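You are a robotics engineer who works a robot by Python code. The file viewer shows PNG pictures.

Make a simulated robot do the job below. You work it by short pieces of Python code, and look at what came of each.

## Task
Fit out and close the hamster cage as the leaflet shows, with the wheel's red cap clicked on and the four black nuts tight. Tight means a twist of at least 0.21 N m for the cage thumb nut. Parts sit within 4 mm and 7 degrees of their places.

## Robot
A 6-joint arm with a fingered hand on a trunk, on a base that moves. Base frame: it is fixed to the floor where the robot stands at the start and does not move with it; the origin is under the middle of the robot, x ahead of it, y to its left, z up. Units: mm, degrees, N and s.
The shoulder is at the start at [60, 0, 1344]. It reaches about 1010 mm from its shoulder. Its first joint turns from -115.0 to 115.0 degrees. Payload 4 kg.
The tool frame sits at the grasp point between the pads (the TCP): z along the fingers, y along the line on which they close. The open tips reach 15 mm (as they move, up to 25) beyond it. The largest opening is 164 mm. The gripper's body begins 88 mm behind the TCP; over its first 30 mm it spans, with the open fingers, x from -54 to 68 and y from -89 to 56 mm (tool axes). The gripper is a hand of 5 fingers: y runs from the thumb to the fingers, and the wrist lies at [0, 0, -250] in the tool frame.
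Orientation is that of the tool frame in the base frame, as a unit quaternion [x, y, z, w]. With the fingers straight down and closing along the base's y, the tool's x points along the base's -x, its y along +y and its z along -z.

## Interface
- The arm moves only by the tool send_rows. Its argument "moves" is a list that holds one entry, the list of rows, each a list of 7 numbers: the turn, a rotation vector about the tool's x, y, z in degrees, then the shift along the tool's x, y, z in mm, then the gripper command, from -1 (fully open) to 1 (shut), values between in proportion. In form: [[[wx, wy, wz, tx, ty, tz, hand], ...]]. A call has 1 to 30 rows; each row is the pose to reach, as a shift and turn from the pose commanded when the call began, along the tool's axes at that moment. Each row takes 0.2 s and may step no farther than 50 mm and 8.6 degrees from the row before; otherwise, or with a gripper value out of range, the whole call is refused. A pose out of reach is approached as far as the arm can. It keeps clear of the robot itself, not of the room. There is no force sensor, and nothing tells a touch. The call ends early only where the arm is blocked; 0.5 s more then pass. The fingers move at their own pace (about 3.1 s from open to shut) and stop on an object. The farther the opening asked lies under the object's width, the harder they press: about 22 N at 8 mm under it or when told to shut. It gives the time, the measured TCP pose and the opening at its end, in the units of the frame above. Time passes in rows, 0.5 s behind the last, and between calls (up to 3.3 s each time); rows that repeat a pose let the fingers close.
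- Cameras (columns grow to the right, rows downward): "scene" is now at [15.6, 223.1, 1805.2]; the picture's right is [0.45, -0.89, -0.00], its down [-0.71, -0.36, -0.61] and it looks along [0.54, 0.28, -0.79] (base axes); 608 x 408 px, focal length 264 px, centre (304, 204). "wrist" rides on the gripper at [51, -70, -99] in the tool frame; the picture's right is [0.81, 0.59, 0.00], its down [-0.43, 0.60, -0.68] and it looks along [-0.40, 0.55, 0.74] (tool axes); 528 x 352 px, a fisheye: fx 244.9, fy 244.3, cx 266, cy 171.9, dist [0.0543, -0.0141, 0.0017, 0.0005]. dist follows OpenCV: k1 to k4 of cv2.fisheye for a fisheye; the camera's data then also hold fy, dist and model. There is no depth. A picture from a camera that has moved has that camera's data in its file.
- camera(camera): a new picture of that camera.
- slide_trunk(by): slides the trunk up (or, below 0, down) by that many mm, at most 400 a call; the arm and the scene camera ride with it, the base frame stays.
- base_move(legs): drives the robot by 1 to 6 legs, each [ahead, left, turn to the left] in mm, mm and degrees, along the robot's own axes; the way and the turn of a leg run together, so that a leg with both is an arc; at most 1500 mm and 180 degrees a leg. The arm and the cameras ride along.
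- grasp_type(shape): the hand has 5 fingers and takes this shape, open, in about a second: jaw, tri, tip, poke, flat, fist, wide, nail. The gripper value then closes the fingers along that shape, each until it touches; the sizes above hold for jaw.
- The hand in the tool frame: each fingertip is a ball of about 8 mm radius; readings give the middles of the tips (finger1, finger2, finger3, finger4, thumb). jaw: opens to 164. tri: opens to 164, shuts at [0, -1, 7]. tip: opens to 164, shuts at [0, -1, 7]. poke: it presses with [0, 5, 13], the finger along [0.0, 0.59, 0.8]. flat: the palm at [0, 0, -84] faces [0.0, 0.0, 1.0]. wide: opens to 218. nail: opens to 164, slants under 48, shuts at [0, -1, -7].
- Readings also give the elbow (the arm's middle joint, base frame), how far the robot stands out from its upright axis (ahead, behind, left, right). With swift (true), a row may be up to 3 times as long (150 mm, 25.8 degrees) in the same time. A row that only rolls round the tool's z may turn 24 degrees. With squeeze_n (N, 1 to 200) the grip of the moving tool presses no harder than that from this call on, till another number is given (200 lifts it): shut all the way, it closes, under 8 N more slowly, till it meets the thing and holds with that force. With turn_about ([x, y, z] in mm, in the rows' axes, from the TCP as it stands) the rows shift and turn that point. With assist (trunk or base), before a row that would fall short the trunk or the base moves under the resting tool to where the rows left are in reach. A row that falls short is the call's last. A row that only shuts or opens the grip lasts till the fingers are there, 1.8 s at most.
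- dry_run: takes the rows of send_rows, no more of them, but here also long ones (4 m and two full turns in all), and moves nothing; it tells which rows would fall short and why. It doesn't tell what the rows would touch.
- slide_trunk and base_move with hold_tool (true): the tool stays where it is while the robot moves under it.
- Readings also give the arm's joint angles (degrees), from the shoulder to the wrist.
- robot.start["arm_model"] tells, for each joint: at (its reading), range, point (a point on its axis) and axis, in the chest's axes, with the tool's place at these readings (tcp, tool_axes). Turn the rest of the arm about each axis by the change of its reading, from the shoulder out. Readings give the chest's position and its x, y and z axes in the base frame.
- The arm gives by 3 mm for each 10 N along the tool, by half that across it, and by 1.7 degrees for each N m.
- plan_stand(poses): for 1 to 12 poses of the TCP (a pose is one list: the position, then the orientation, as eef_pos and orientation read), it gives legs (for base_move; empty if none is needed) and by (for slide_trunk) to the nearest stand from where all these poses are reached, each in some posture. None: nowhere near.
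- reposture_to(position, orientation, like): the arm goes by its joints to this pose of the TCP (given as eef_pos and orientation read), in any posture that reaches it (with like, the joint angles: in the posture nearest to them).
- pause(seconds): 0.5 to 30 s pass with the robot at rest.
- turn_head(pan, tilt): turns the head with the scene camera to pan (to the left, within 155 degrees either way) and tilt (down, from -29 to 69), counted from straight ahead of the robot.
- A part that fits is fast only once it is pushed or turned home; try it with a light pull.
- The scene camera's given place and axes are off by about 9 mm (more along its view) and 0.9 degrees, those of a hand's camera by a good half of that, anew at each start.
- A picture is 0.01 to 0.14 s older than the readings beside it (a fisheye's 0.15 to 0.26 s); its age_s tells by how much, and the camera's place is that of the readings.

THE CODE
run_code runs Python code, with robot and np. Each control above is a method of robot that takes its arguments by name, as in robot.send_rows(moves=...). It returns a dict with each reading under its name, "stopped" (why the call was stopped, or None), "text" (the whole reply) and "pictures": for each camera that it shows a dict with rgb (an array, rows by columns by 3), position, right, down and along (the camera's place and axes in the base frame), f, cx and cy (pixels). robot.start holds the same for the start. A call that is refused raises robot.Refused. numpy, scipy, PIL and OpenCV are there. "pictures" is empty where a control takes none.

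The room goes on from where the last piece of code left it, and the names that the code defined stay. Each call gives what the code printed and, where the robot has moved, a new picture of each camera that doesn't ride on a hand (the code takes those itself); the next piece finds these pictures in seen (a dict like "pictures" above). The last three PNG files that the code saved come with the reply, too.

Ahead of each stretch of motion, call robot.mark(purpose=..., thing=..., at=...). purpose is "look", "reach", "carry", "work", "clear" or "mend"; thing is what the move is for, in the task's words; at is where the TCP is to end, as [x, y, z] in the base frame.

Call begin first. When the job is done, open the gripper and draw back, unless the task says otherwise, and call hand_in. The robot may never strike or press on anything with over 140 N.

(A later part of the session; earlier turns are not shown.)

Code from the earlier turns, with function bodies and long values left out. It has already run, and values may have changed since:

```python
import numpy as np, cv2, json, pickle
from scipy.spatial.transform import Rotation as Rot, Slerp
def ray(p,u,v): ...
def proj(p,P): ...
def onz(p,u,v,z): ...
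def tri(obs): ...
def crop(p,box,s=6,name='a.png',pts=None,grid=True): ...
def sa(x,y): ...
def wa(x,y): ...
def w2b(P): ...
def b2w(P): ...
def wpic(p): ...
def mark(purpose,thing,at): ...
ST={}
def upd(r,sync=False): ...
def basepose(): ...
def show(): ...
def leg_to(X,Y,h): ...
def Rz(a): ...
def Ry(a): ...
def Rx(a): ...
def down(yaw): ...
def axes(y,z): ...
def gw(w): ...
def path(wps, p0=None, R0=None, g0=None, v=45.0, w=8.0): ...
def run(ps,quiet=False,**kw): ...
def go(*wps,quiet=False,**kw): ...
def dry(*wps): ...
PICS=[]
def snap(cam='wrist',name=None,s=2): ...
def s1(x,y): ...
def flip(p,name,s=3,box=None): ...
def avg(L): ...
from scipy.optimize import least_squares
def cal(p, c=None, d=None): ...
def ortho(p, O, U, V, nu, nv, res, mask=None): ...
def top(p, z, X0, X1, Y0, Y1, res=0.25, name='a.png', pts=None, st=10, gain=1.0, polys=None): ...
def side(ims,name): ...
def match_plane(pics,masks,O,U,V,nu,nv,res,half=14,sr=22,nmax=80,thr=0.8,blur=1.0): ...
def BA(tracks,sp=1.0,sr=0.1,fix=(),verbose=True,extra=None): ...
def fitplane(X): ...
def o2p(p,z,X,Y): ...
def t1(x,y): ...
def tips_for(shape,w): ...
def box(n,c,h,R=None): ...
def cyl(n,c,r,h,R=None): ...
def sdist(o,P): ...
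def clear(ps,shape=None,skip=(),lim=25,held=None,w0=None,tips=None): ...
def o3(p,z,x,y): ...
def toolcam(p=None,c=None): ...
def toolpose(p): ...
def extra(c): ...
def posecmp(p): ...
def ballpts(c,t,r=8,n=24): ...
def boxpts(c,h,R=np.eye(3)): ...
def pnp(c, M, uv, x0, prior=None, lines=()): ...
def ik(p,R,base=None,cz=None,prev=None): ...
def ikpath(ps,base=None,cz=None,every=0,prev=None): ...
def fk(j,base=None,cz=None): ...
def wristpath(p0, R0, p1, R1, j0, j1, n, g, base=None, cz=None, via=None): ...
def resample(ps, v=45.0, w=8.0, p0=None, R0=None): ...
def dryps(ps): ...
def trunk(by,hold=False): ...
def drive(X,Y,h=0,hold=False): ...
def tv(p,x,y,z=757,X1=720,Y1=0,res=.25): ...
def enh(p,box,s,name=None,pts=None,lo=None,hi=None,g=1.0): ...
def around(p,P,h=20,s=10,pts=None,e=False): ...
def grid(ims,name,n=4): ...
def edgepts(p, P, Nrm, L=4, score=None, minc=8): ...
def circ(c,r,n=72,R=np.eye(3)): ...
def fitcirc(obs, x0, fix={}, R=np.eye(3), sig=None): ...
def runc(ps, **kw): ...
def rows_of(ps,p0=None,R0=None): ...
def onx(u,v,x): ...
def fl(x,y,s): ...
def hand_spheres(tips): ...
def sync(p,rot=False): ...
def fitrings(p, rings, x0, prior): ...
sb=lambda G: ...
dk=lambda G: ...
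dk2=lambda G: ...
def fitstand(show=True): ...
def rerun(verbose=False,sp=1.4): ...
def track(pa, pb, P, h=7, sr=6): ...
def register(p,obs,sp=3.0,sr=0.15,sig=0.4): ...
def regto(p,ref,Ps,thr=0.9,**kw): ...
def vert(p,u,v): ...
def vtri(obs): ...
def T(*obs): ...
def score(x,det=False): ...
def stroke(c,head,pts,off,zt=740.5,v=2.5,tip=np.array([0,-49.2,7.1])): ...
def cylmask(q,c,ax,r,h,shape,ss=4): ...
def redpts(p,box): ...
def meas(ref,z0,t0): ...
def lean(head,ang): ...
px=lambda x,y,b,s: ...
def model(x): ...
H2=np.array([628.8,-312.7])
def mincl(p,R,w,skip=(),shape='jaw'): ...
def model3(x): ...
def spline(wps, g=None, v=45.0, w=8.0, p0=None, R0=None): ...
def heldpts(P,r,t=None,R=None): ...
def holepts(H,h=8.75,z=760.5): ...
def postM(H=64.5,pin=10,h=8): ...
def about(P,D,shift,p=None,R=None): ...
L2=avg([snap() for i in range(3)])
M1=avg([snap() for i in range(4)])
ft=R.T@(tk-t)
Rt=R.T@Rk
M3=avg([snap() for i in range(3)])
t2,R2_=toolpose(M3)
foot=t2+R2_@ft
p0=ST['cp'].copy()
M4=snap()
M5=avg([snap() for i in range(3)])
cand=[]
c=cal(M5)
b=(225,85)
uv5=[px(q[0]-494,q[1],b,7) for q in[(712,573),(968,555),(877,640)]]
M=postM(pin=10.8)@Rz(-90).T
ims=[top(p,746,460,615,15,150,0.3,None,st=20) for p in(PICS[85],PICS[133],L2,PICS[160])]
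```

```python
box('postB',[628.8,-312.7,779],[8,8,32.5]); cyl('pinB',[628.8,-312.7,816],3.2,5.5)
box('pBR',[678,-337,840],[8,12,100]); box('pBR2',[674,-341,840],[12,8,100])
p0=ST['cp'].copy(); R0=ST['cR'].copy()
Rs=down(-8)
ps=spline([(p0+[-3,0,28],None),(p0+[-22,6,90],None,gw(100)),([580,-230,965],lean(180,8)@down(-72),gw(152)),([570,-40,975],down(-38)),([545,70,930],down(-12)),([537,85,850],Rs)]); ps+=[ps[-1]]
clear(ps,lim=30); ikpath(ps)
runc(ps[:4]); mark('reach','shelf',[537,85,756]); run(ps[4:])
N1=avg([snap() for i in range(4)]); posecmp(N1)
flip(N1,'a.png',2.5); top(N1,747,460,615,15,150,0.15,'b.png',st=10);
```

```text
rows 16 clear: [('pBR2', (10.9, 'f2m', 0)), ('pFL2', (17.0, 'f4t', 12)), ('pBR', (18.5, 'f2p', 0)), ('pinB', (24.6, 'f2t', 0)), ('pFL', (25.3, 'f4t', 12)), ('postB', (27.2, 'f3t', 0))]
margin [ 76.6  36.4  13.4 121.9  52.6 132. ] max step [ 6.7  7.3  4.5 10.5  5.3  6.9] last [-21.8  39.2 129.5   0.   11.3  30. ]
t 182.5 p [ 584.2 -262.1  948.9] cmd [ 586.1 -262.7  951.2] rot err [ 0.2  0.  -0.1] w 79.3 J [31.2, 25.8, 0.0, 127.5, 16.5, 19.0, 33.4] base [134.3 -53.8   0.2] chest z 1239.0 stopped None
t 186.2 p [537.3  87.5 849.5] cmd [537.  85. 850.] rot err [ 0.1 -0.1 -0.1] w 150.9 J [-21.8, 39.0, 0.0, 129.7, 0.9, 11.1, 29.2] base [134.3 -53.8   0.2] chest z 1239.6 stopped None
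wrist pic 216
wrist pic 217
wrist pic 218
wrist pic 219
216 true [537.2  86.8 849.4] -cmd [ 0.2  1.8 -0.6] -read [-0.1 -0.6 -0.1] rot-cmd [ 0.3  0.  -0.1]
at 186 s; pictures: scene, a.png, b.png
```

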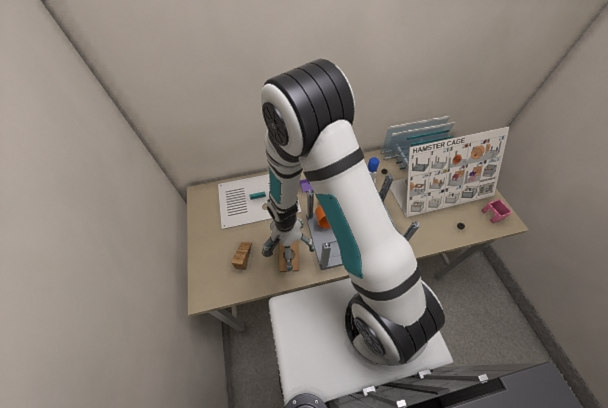

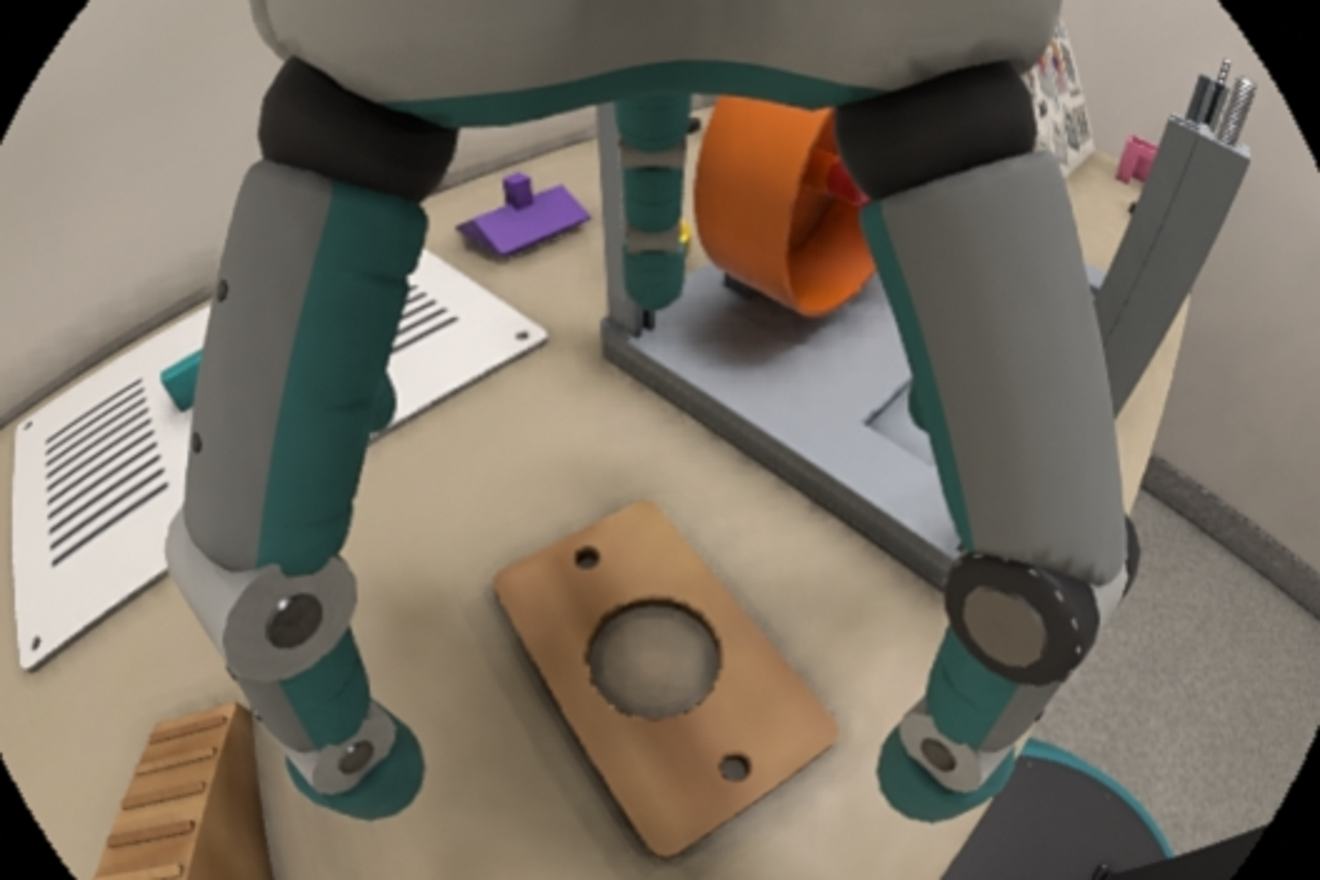

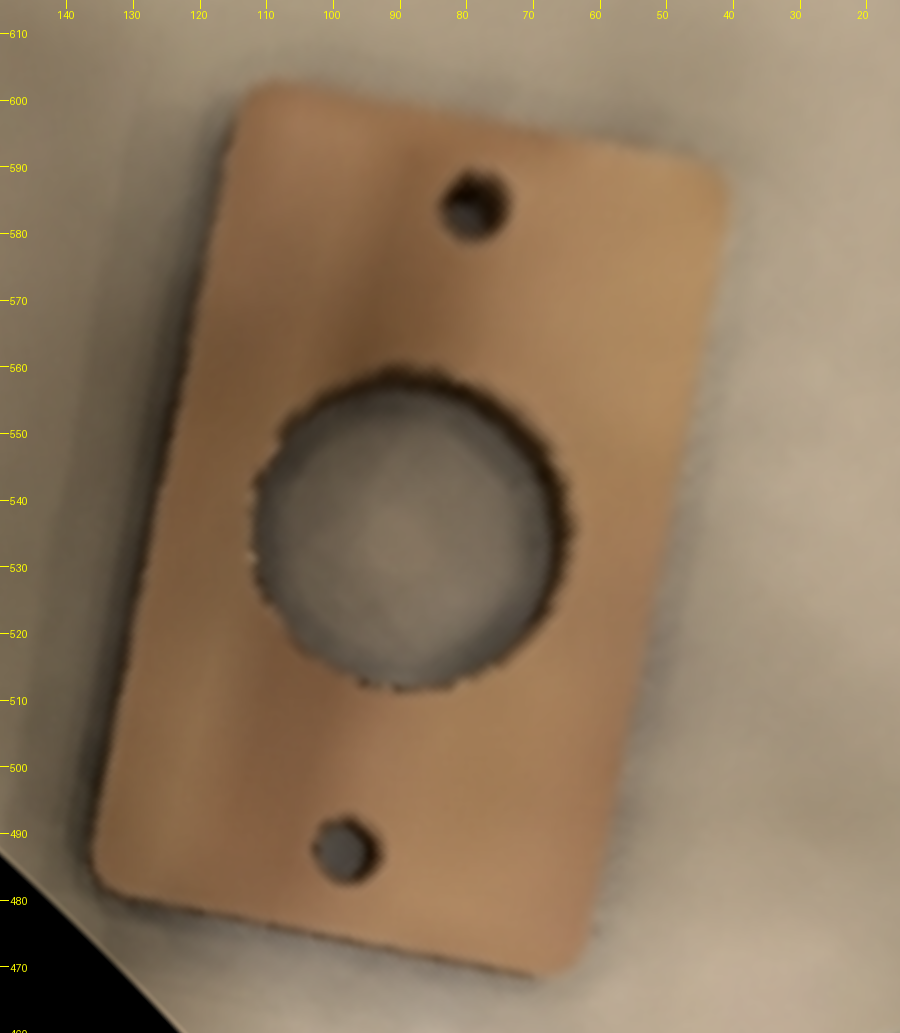

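```python
Rs=down(-11.3)
go({'p':[539.1,86.2,772],'R':Rs,'v':40},{'p':[539.1,86.2,756.8],'v':8,'hold':1})
N2=snap(); posecmp(N2); print(ST['r']['fingertips'])
top(N2,748.4,460,615,15,150,0.2,'b.png',st=10); flip(N2,'a.png',2)
```

```text
t 187.6 p [538.8  87.6 756.3] cmd [539.1  86.2 756.8] rot err [0. 0. 0.] w 150.9 J [-21.8, 55.2, 0.0, 121.6, 1.4, 3.2, 31.9] base [134.3 -53.8   0.2] chest z 1239.5 stopped None
wrist pic 220
220 true [539.3  86.6 755.4] -cmd [ 0.2  0.4 -1.4] -read [ 0.5 -0.9 -0.9] rot-cmd [-0.   0.1 -0. ]
[[79.3, -26.2, 6.5], [48.9, 68.3, 5.7], [-50.0, 68.5, 7.1], [-80.9, -26.0, 7.7], [0.1, -83.9, 6.4]]
at 188 s; pictures: scene, b.png, a.png
```

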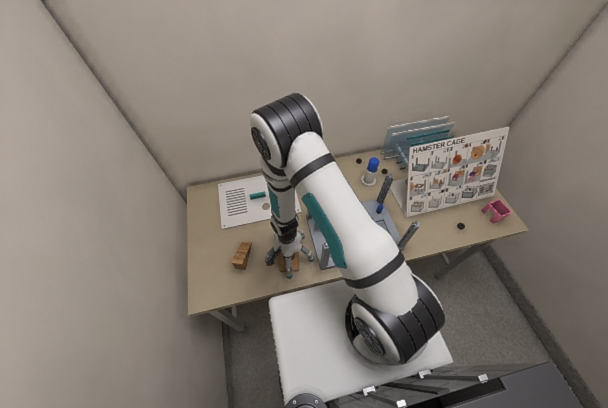

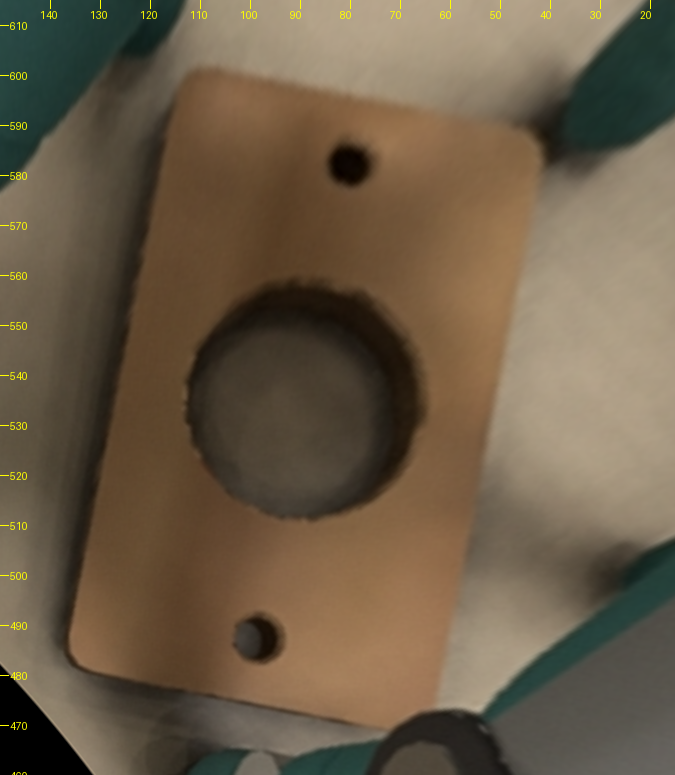

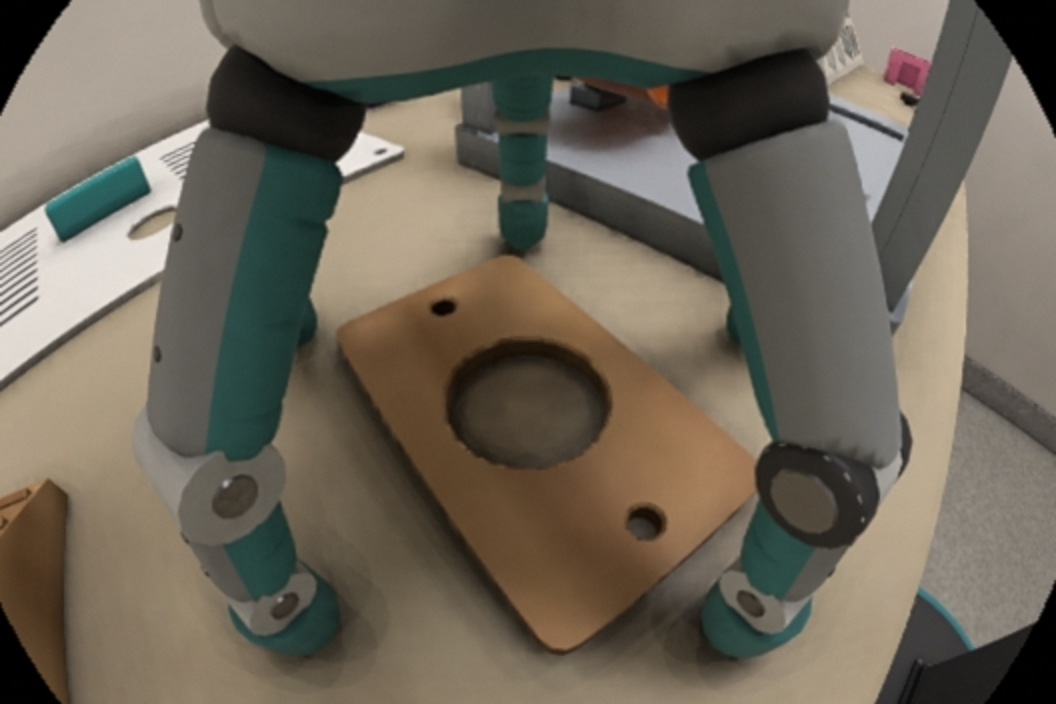

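```python
go({'g':1.0,'hold':1},squeeze_n=8)
print(ST['r']['fingertips'])
N3=snap(); posecmp(N3); flip(N3,'a.png',2)
```

```text
t 189.5 p [538.6  87.8 756.3] cmd [539.1  86.2 756.8] rot err [-0.   0.1  0. ] w 119.6 J [-21.8, 55.2, 0.0, 121.6, 1.6, 3.2, 31.8] base [134.3 -53.8   0.2] chest z 1239.6 stopped None
[[56.2, -18.3, 6.3], [40.6, 55.6, 6.1], [-44.1, 59.3, 6.7], [-56.0, -17.9, 6.4], [0.7, -74.9, 6.8]]
wrist pic 221
221 true [539.1  86.8 755.3] -cmd [ 0.   0.6 -1.5] -read [ 0.5 -1.  -1. ] rot-cmd [-0.   0.2 -0. ]
at 190 s; pictures: scene, a.png
```

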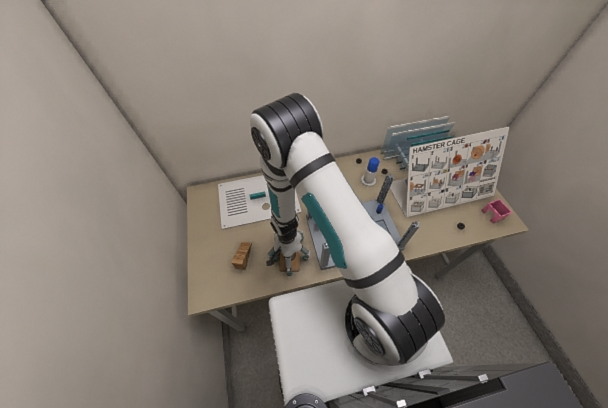

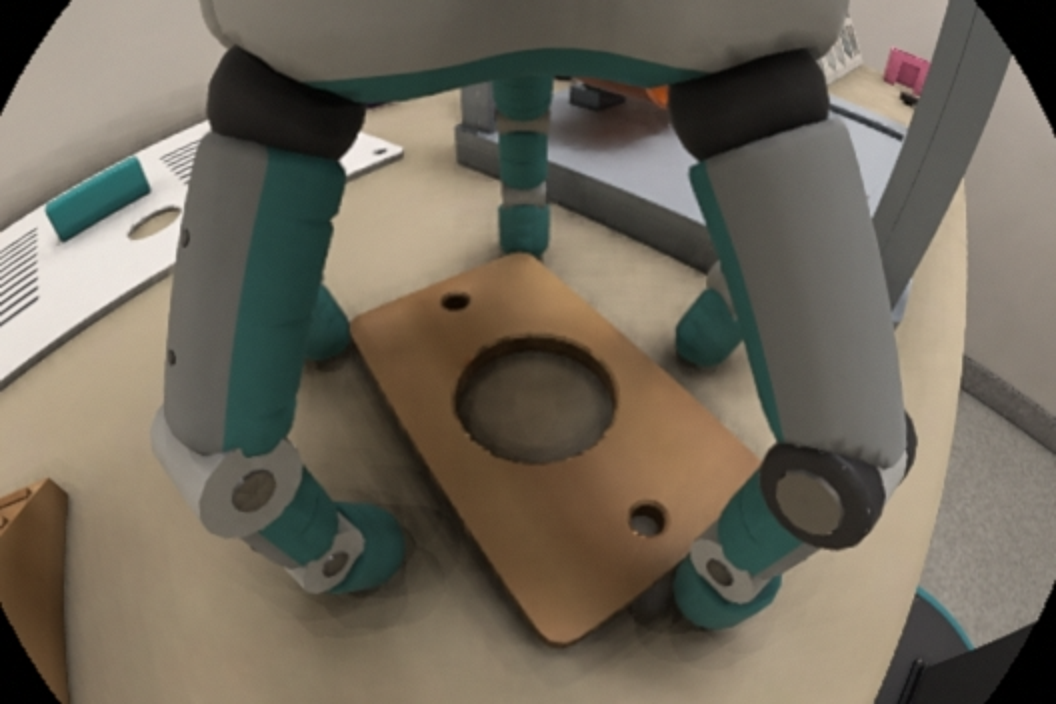

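```python
go({'g':1.0,'hold':1})
print(ST['r']['fingertips'])
N4=snap(); posecmp(N4); flip(N4,'a.png',2)
```

```text
t 190.4 p [538.5  87.7 756.5] cmd [539.1  86.2 756.8] rot err [-0.   0.1  0. ] w 110.6 J [-21.8, 55.2, 0.0, 121.6, 1.5, 3.3, 31.9] base [134.3 -53.8   0.2] chest z 1239.6 stopped None
[[44.1, -14.5, 6.6], [40.6, 55.6, 6.1], [-44.1, 59.3, 6.7], [-44.9, -14.0, 7.3], [0.7, -74.9, 6.8]]
wrist pic 222
222 true [539.   86.7 755.5] -cmd [-0.1  0.5 -1.3] -read [ 0.4 -1.1 -1. ] rot-cmd [-0.   0.2 -0. ]
at 191 s; pictures: scene, a.png
```

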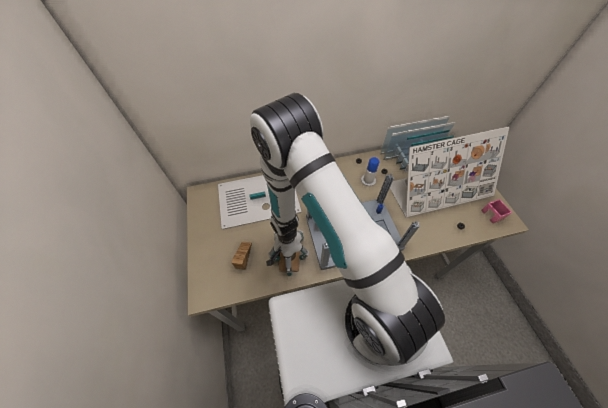

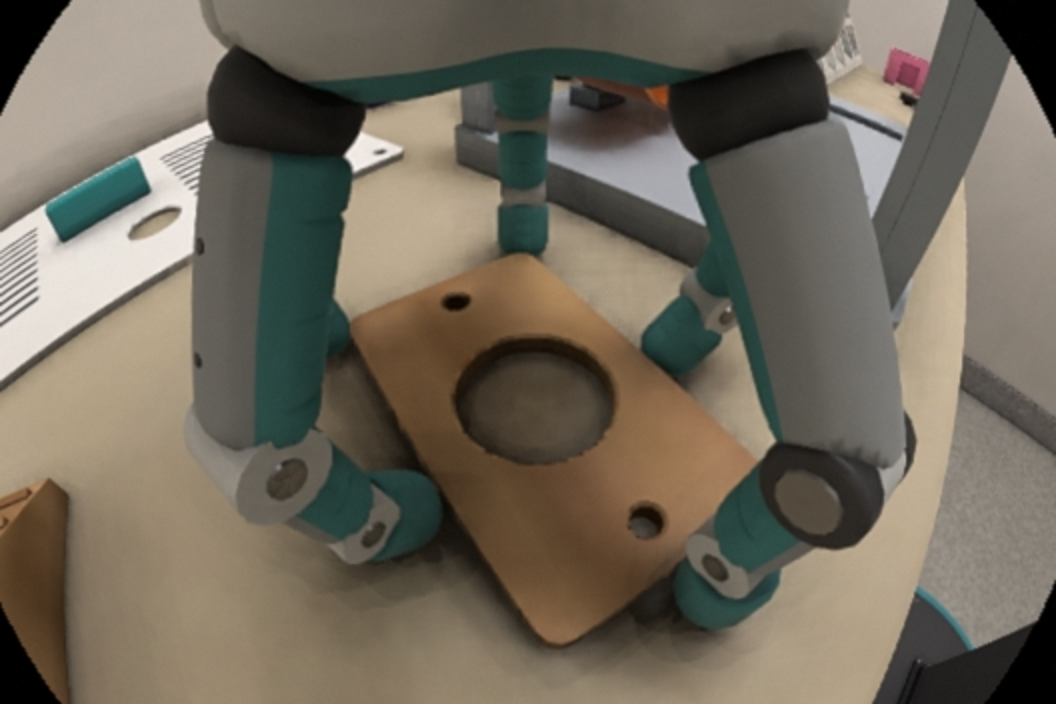

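```python
mark('carry','shelf',[628.7,-260,827])
p0=ST['cp'].copy()
go({'hold':1},{'p':p0+[0,0,8]},{'p':p0+[0,0,32],'v':12})
print(ST['r']['fingertips'])
N5=snap(); posecmp(N5); flip(N5,'a.png',2)
```

```text
t 192.1 p [537.1  87.9 786.6] cmd [539.1  86.2 788.8] rot err [0.1 0.  0. ] w 105.4 J [-21.8, 50.0, 0.0, 124.6, 1.1, 5.4, 32.4] base [134.3 -53.8   0.2] chest z 1239.5 stopped None
[[42.1, -11.5, 6.3], [37.4, 49.7, 6.7], [-44.8, 60.8, 6.1], [-44.4, -13.1, 5.4], [-0.1, -68.7, 6.1]]
wrist pic 223
223 true [537.9  86.  786.3] -cmd [-1.2 -0.2 -2.5] -read [ 0.9 -1.9 -0.3] rot-cmd [-0.1  0.1 -0. ]
at 192 s; pictures: scene, a.png
```

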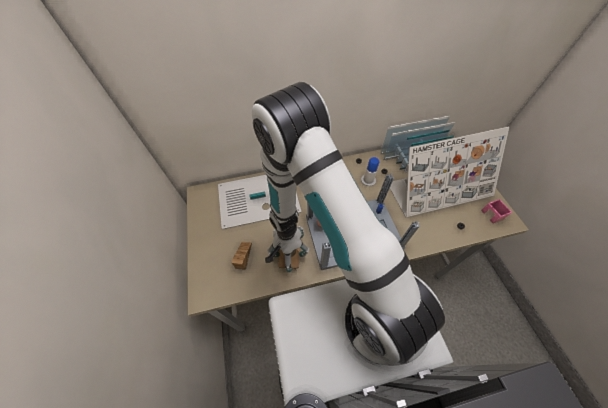

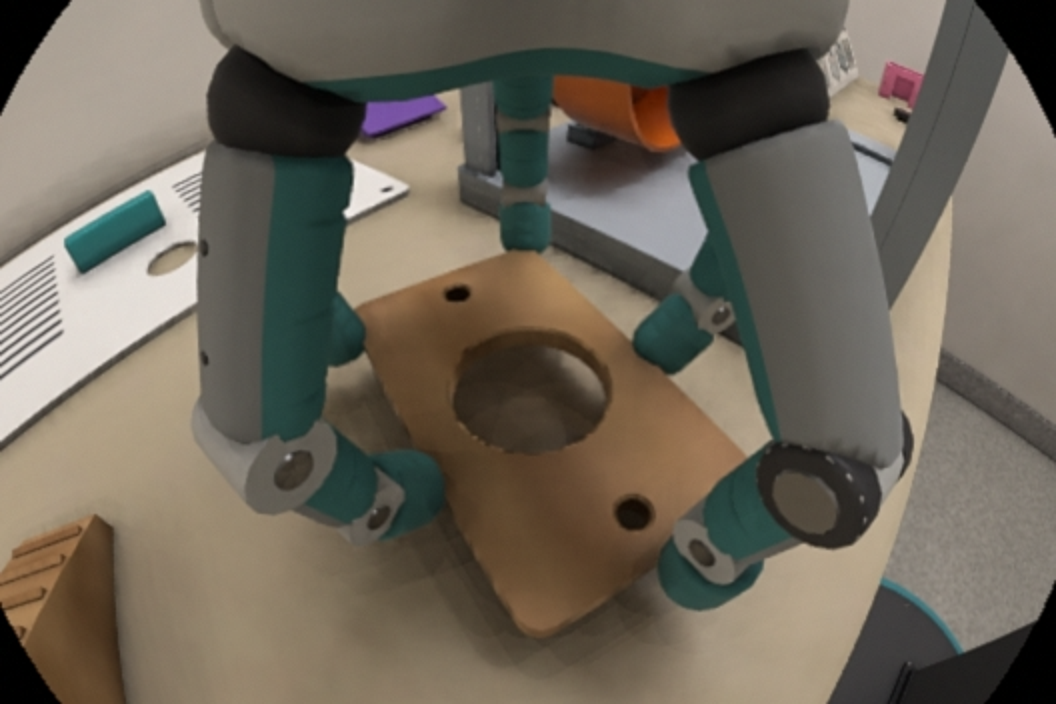

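```python
def shelfM():
    P=[];Nn=[]
    for cy,r,n in((0,23.6,40),(49,5,16),(-49,5,16)):
        for a in np.linspace(0,2*np.pi,n,endpoint=False): P.append([r*np.cos(a),cy+r*np.sin(a),0]); Nn.append([np.cos(a),np.sin(a),0])
    return np.array(P),np.array(Nn)
def fitshelf(p,x0,it=3,r=None):
    c=toolcam(p); P,Nn=shelfM(); x=np.array(x0,float)
    for L in(4,2.5,1.5)[:it]:
        R=Rot.from_rotvec(np.radians(x[:3])).as_matrix()
        uv,ok=edgepts(c,P@R.T+x[3:],Nn@R.T,L=L,score=lambda G:G[...,0]-0.6*G[...,2],minc=5)
        d=ray(c,uv[ok,0],uv[ok,1]); ci=np.repeat([0,49,-49],[40,16,16])[ok]; rr=np.repeat([23.6,5,5],[40,16,16])[ok]
        def f(x):
            R=Rot.from_rotvec(np.radians(x[:3])).as_matrix(); o=R.T@(c['position']-x[3:]); dd=d@R; q=o+dd*(-o[2]/dd[:,2])[:,None]
            return (np.hypot(q[:,0],q[:,1]-ci)-rr)/0.3
        s=least_squares(f,x,loss='soft_l1'); x=s.x
    print('shelf in tool',np.round(x,2).tolist(),'rms',np.round(np.sqrt(np.mean(s.fun**2))*.3,2),ok.sum())
    R=Rot.from_rotvec(np.radians(x[:3])).as_matrix()
    return x,proj(c,P@R.T+x[3:])
xs,pts=fitshelf(N2,[0,0,0,-1,-4.5,9]); a=crop(N2,(180,60,330,220),5,None,pts=pts)
xs,pts=fitshelf(N5,[0,0,0,-3,1,8]); side([a,crop(N5,(180,60,330,220),5,None,pts=pts)],'a.png')
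```

```text
shelf in tool [-0.32, -0.65, -1.1, 1.23, -4.19, 8.47] rms 0.27 49
shelf in tool [-0.56, -0.1, 4.15, -2.58, -0.74, 8.31] rms 0.35 48
at 192 s; pictures: a.png
```

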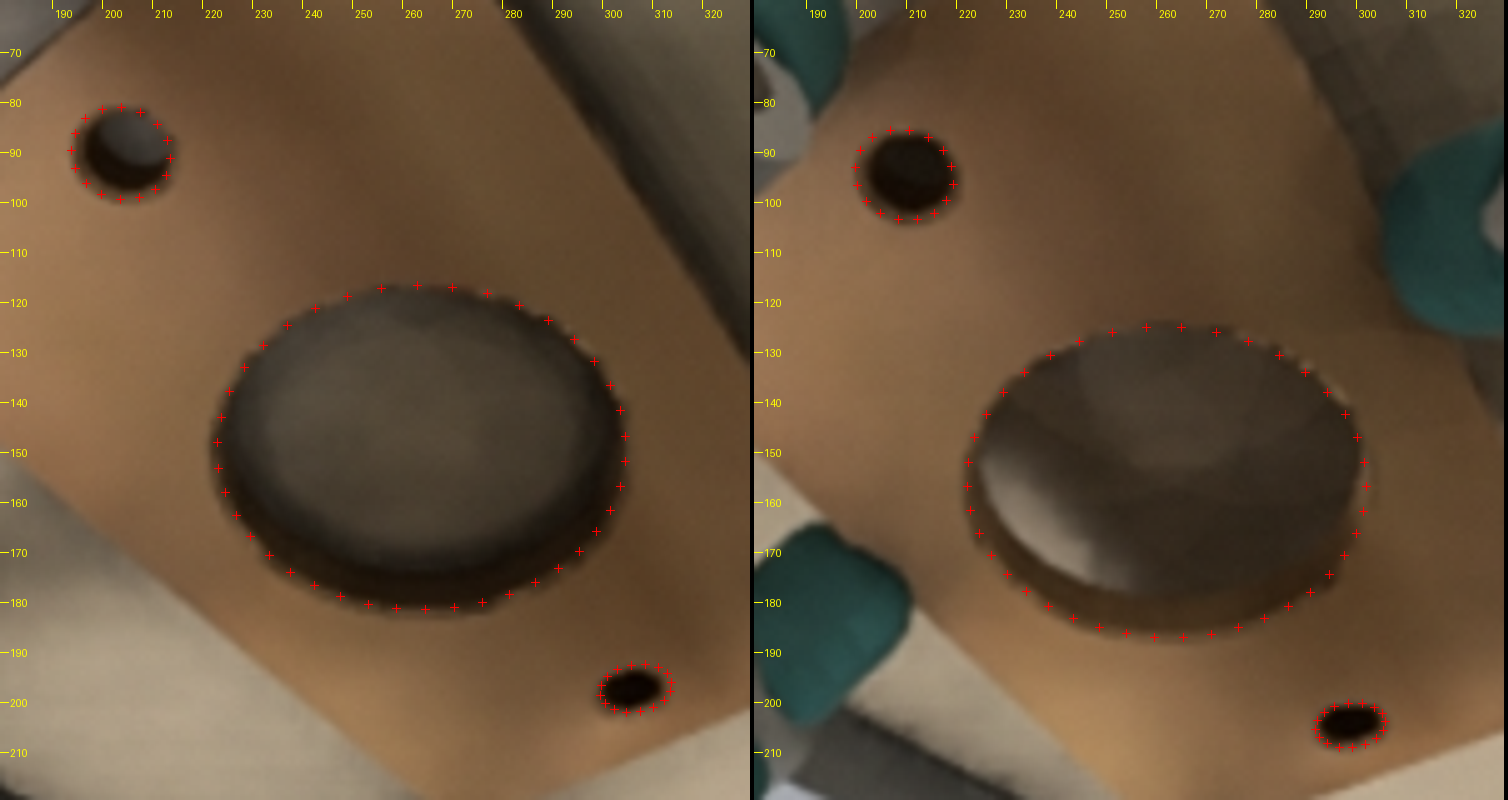

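```python
Rsh=Rot.from_rotvec(np.radians(xs[:3])).as_matrix()
held=np.array([[*(Rsh@[x,y,3]+xs[3:]),5] for x in(-33,0,33) for y in np.linspace(-57,57,9)])
Rp=down(90.1)@Rz(-xs[2]); C=np.array([628.3,-263.8,822+7+16]); pa=C-Rp@xs[3:]+[1.5,1,2]
p0=ST['cp'].copy(); tp=np.array(ST['r']['fingertips'])
ps=spline([([542,84,860],None),([552,55,940],down(2)),([568,-40,972],down(25)),([590,-160,965],down(62)),([618,-250,925],Rp),(pa+[0,0,35],Rp),(pa,Rp)],v=42); ps+=[ps[-1]]
clear(ps,held=held,tips=tp,lim=30); ikpath(ps)
clear([(pa,Rp,1),(pa-[0,0,28],Rp,1)],held=held,tips=tp,skip=('pinA','pinB','postA','postB'))
```

```text
rows 19 clear: [('pBR', (3.9, 'held', 18)), ('pBR2', (8.3, 'held', 18)), ('pinB', (17.3, 'held', 18)), ('pinA', (18.0, 'held', 17)), ('wheel', (23.4, 'f3t', 17)), ('pFL2', (24.2, 'f5t', 5)), ('postB', (26.9, 'held', 17)), ('postA', (27.9, 'held', 17)), ('pFL', (29.4, 'f5t', 5))]
margin [ 86.1  37.   13.4 164.   50.9  52.1] max step [ 5.4  6.8  3.9  0.   4.8 13. ] last [  25.9   45.8  110.     0.    24.2 -119.9]
rows 2 clear: [('pBR', (3.9, 'held', 1)), ('pBR2', (8.3, 'held', 1)), ('wheel', (21.7, 'f3m', 1))]
at 192 s; pictures: none, as the robot has not moved
```

```python
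ps=spline([([542,84,860],None),([552,55,940],down(2)),([568,-40,972],down(25)),([590,-160,965],down(62)),([614,-246,925],Rp),(pa+[-8,6,35],Rp),(pa+[-2,1,0],Rp)],v=42); ps+=[ps[-1]]
clear(ps,held=held,tips=tp,lim=20)
runc(ps); print(ST['r']['fingertips'])
O1=avg([snap() for i in range(4)]); posecmp(O1); flip(O1,'a.png',2.5)
xs,pts=fitshelf(O1,xs); crop(O1,(180,60,330,220),6,'b.png',pts=pts)
```

```text
rows 19 clear: [('pBR', (6.1, 'held', 18)), ('pBR2', (9.3, 'held', 17)), ('pinB', (17.1, 'held', 17)), ('pinA', (17.9, 'held', 17)), ('wheel', (19.9, 'f3t', 17))]
t 196.6 p [ 624.2 -260.5  851.8] cmd [ 625.2 -261.3  855.3] rot err [ 0.3  0.1 -0.2] w 105.3 J [26.0, 45.7, 0.0, 110.6, 0.5, 24.0, -120.2] base [134.3 -53.8   0.2] chest z 1238.7 stopped None
[[42.5, -11.8, 6.5], [36.9, 51.0, 5.7], [-44.8, 60.8, 6.1], [-44.4, -13.1, 5.4], [-0.1, -68.7, 6.1]]
wrist pic 224
wrist pic 225
wrist pic 226
wrist pic 227
224 true [ 623.3 -260.7  852.4] -cmd [-1.9  0.6 -2.9] -read [-0.9 -0.2  0.6] rot-cmd [ 0.3  0.2 -0.1]
shelf in tool [0.23, -1.22, 4.43, -2.13, -0.05, 8.99] rms 0.22 33
at 197 s; pictures: scene, a.png, b.png
```

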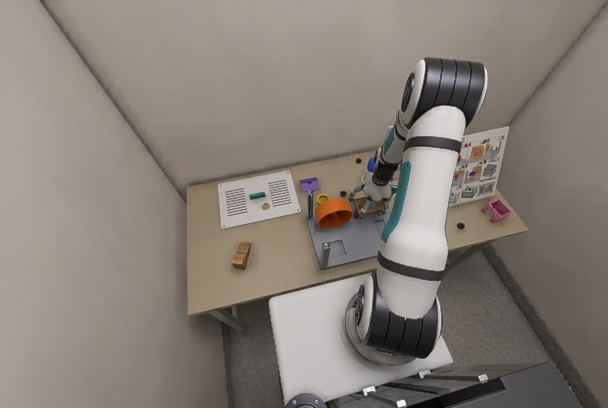

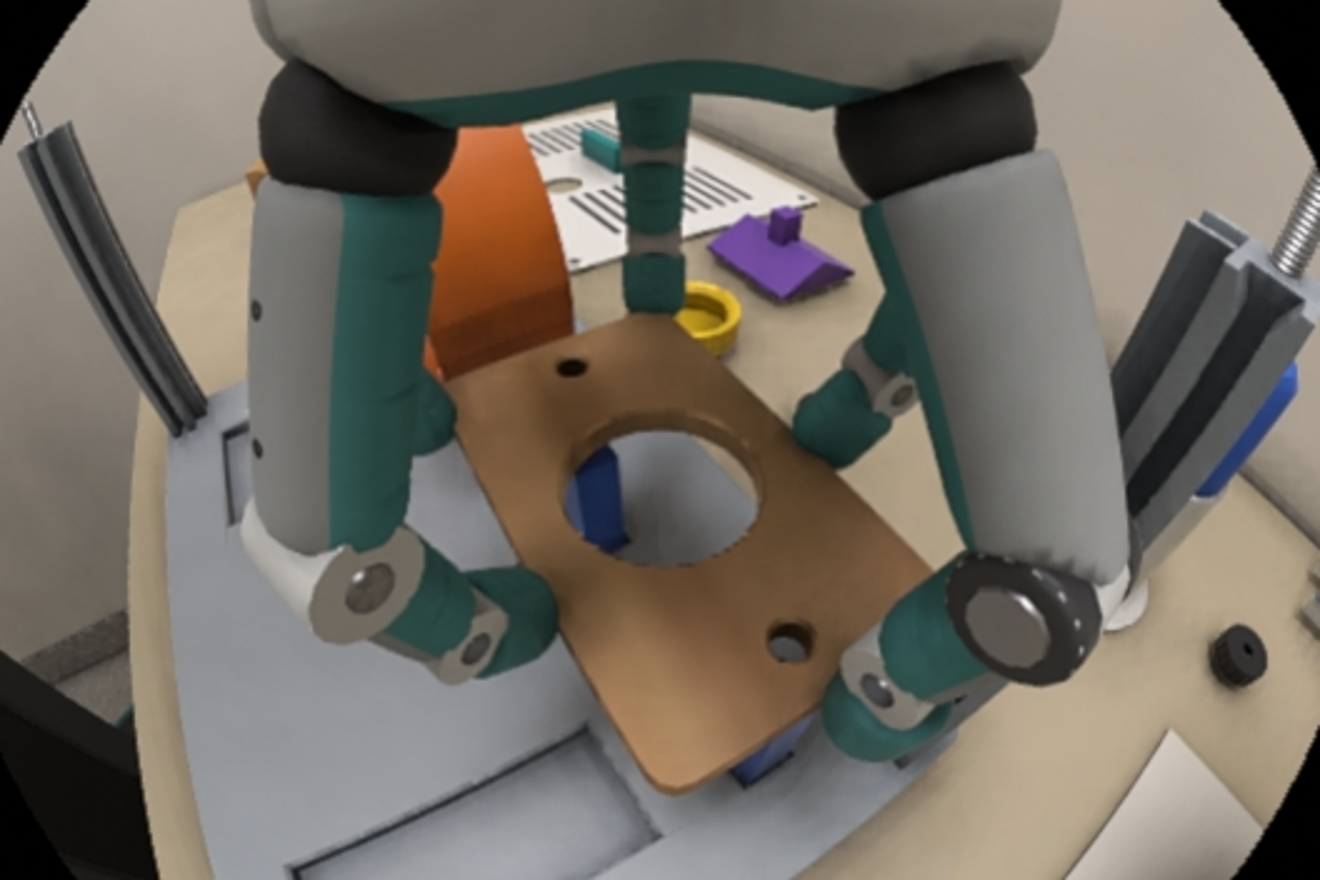

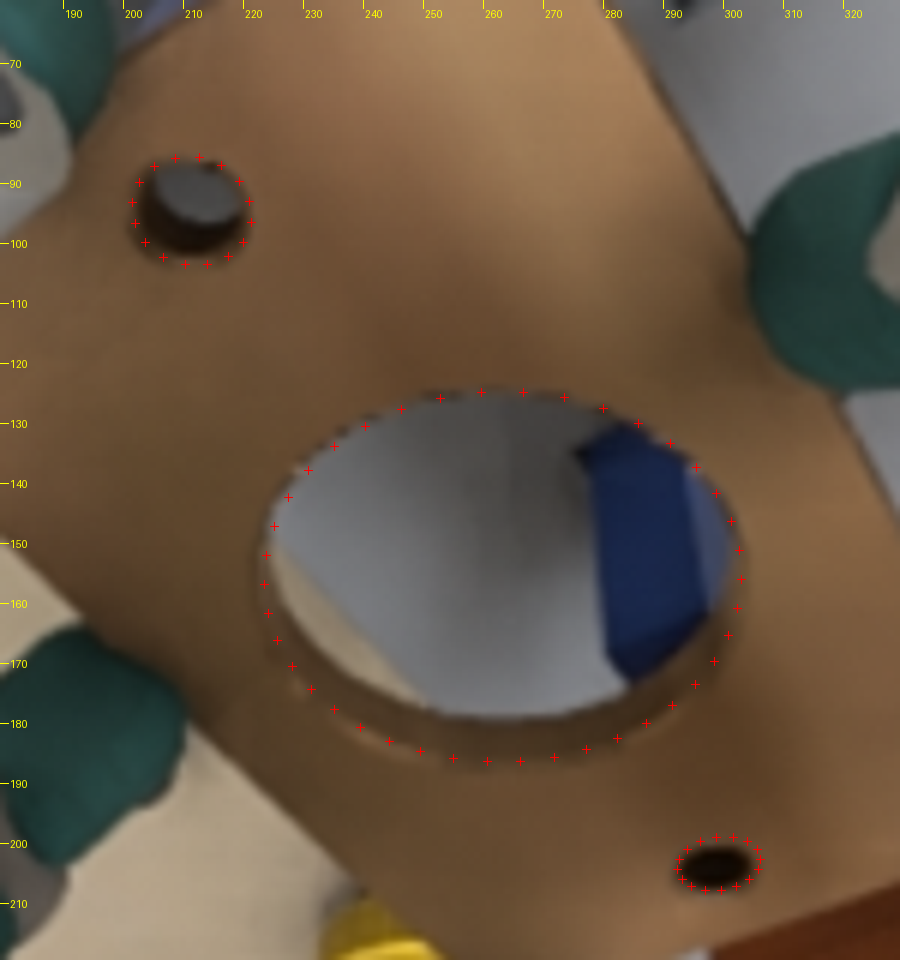

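```python
c=cal(O1); b=(180,60)
print('A top corner',onz(c,*px(606,655,b,6),811),'A near top',onz(c,*px(708,608,b,6),811),'h1 corner',onz(c,*px(570,452,b,6),760.5))
side([top(O1,760.5,570,650,-345,-265,0.15,None,pts=list(holepts(H2,9.7))+[[590.7,-277]]),top(O1,760.5,465,600,-345,-265,0.2,None)],'a.png')
t,R=toolpose(O1); xs=np.array([-0.3,-0.4,4.3,-2.45,-0.5,8.5]); Rsh=Rot.from_rotvec(np.radians(xs[:3])).as_matrix()
print([ (t+R@(Rsh@[0,y,0]+xs[3:])).round(1) for y in(49,-49)])
print('post A from M1',onz(cal(M1),*o2p(M1,760.5,618.6,-202.2),821.8))
```

```text
A top corner [ 633.7 -221.6  811. ] A near top [ 618.5 -221.8  811. ] h1 corner [ 637.4 -221.3  760.5]
[array([ 625.9, -211.9,  844.4]), array([ 625.6, -309.9,  843.4])]
Traceback (most recent call last):
  File "code137", line 6, in <module>
    print('post A from M1',onz(cal(M1),*o2p(M1,760.5,618.6,-202.2),821.8))
                           ~~~^^^^^^^^^^^^^^^^^^^^^^^^^^^^^^^^^^^^^^^^^^^
TypeError: onz() takes 4 positional arguments but 5 were given
at 197 s; pictures: a.png
```

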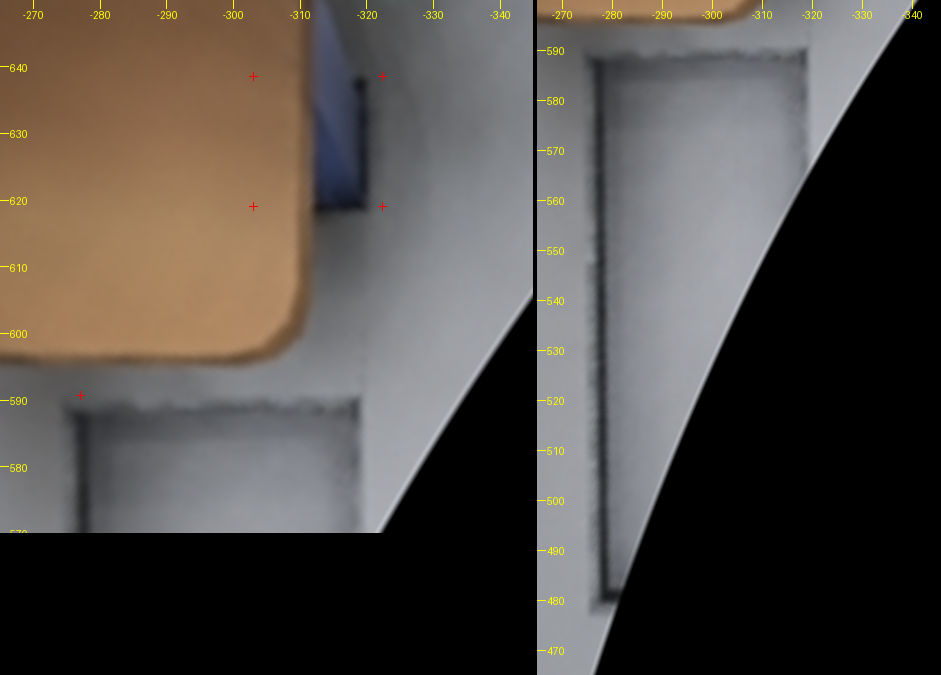

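```python
p0=ST['cp'].copy(); R1=Rz(0.4)@ST['cR']
go({'p':p0+[1.6,-0.9,-11],'R':R1},{'p':p0+[1.6,-0.9,-23],'v':4,'hold':1})
O2=avg([snap() for i in range(3)]); posecmp(O2); print(ST['r']['fingertips'])
x2,pts=fitshelf(O2,xs); enh(O2,(180,60,330,220),6,'b.png',pts=pts[40:])
```

```text
t 197.9 p [ 625.3 -262.6  831.2] cmd [ 626.8 -262.2  832.3] rot err [-0.1 -0.2 -0.1] w 105.3 J [26.1, 48.9, 0.0, 109.2, 0.7, 21.7, -121.0] base [134.3 -53.8   0.2] chest z 1238.7 stopped None
wrist pic 228
wrist pic 229
wrist pic 230
228 true [ 626.4 -262.7  830.2] -cmd [-0.4 -0.6 -2.1] -read [ 1.1 -0.1 -1. ] rot-cmd [ 0.1 -0.2 -0.1]
[[42.5, -11.8, 6.5], [36.9, 51.0, 5.7], [-44.8, 60.8, 6.1], [-44.4, -13.1, 5.4], [-0.1, -68.7, 6.1]]
shelf in tool [-0.93, 0.61, 5.14, -2.11, -1.07, 8.11] rms 0.23 38
at 198 s; pictures: scene, b.png
```

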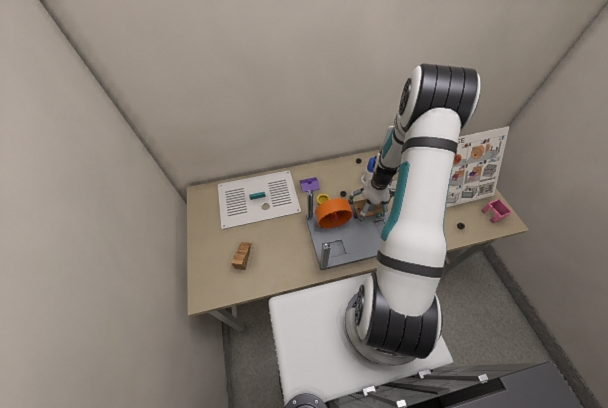

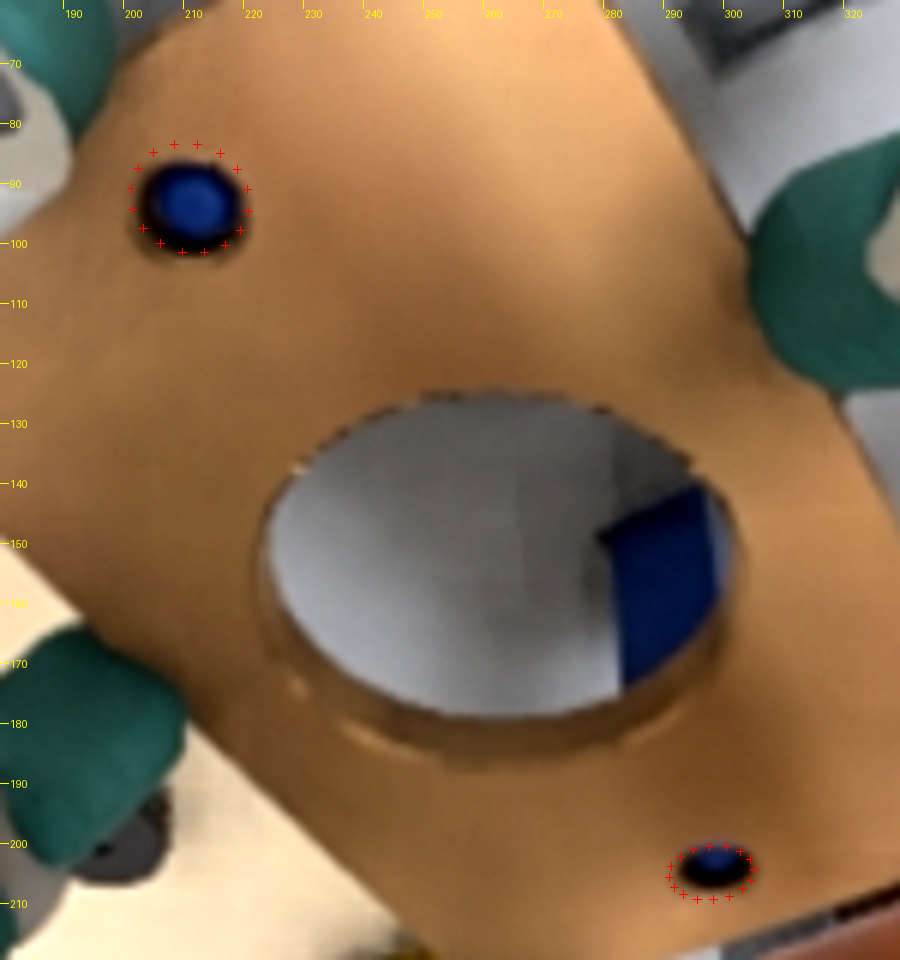

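```python
p0=ST['cp'].copy()
go({'p':p0+[0,0,-6.5],'v':3.3,'hold':1})
O3=avg([snap() for i in range(3)]); posecmp(O3); print(ST['r']['fingertips'])
enh(O3,(180,60,330,220),6,'b.png')
```

```text
t 198.7 p [ 624.2 -261.7  825.3] cmd [ 626.8 -262.2  825.8] rot err [-0.1 -0.3 -0.1] w 105.3 J [26.0, 49.6, 0.0, 108.9, 0.6, 21.2, -120.8] base [134.3 -53.8   0.2] chest z 1238.8 stopped None
wrist pic 231
wrist pic 232
wrist pic 233
231 true [ 625.3 -261.7  825.1] -cmd [-1.5  0.5 -0.7] -read [ 1.   0.  -0.2] rot-cmd [ 0.1 -0.2 -0.1]
[[42.5, -11.8, 6.5], [36.9, 51.0, 5.7], [-44.8, 60.8, 6.1], [-44.4, -13.1, 5.4], [-0.1, -68.7, 6.1]]
at 199 s; pictures: scene, b.png
```

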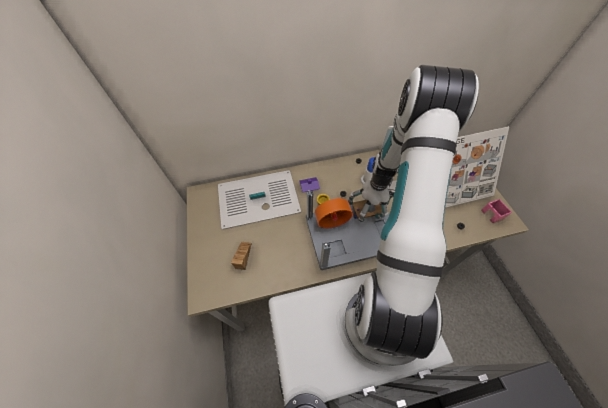

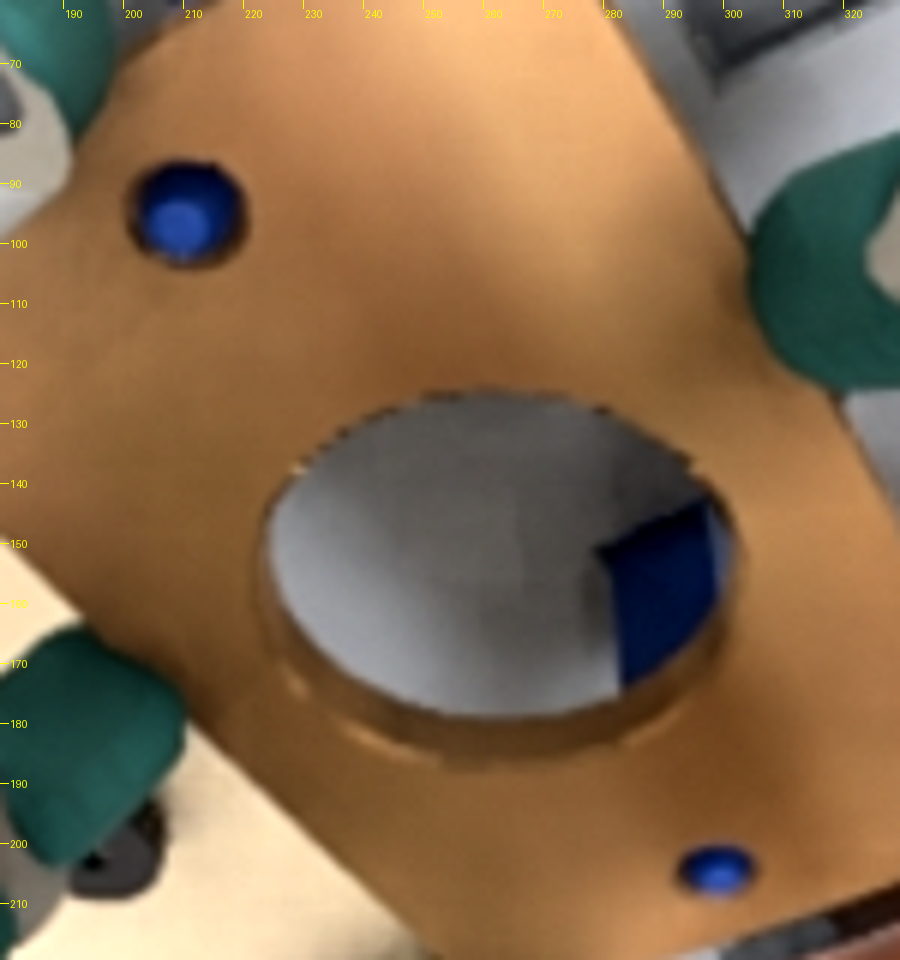

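```python
p0=ST['cp'].copy()
go({'p':p0+[0.5,0,-3.2],'hold':1})
O4=avg([snap() for i in range(3)]); posecmp(O4); print(ST['r']['fingertips'])
side([enh(O3,(190,75,235,115),10),enh(O4,(190,75,235,115),10),enh(O3,(280,185,320,225),7),enh(O4,(280,185,320,225),7)],'b.png')
```

```text
t 199.2 p [ 626.5 -262.3  824.9] cmd [ 627.3 -262.2  822.6] rot err [-0.1 -0.3 -0.1] w 105.4 J [26.0, 49.8, 0.0, 108.7, 0.6, 21.1, -120.9] base [134.3 -53.8   0.2] chest z 1238.6 stopped None
wrist pic 234
wrist pic 235
wrist pic 236
234 true [ 626.6 -263.3  824. ] -cmd [-0.7 -1.1  1.4] -read [ 0.1 -1.  -0.9] rot-cmd [ 0.  -0.4 -0.1]
[[42.5, -11.8, 6.5], [36.9, 51.0, 5.7], [-44.8, 60.8, 6.1], [-44.4, -13.1, 5.4], [0.1, -67.6, 5.4]]
at 199 s; pictures: scene, b.png
```

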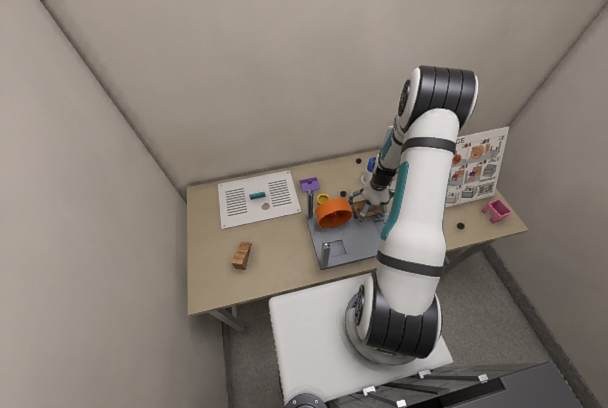

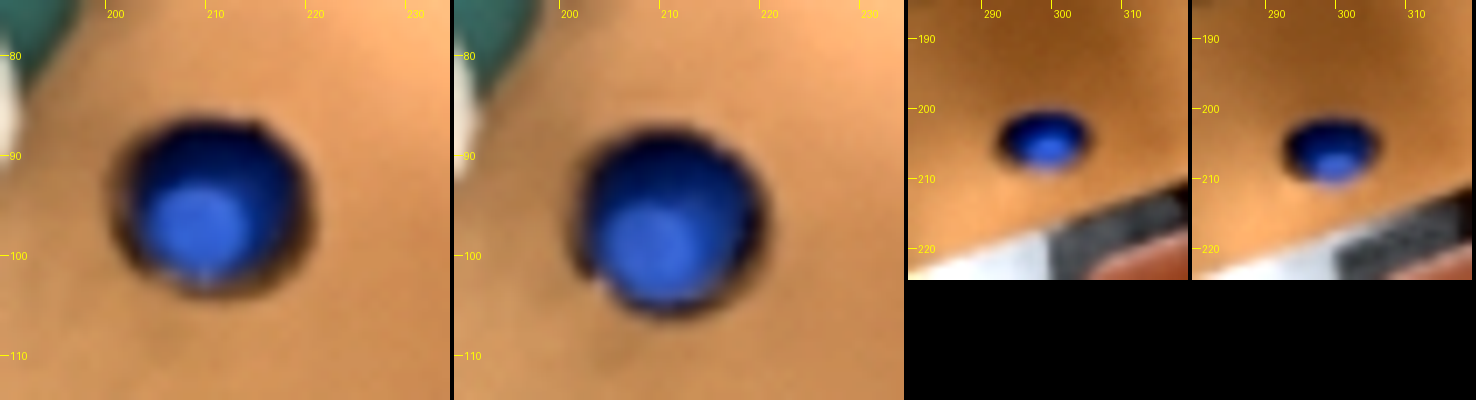

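```python
box('shelf',[628.3,-263.6,813],[38,62,4])
p0=ST['cp'].copy(); R0=ST['cR'].copy()
mark('clear','shelf',[610,-230,950])
go({'p':p0+[0,0,2],'g':gw(146)},{'hold':3},quiet=True); print(ST['r']['fingertips'])
O5=snap(); x5,pts=fitshelf(O5,xs)
ps=spline([(p0+[-2,0,40],None),([612,-240,935],None),([585,-120,972],None,gw(112)),([568,40,965],None),([572,220,925],down(86)),([575,250,880],down(86))]); ps+=[ps[-1]]
clear(ps,lim=25,skip=('shelf',)); ikpath(ps)
enh(O5,(180,60,330,220),5,'b.png')
```

```text
[[72.6, -23.0, 6.6], [47.5, 64.5, 6.8], [-53.3, 72.9, 5.6], [-74.7, -24.0, 6.4], [0.0, -82.5, 7.1]]
wrist pic 237
shelf in tool [-3.11, 0.33, 3.2, -4.66, 2.46, 9.52] rms 0.24 48
rows 16 clear: [('pBR2', (19.7, 'f5p', 0)), ('wheel', (20.0, 'f3t', 1))]
margin [ 73.7  37.7  14.7 164.   50.6  51.6] max step [6.5 6.6 4.9 0.  3.1 7.6] last [-38.3  42.7 110.    0.   27.2 -47.5]
at 201 s; pictures: scene, b.png
```

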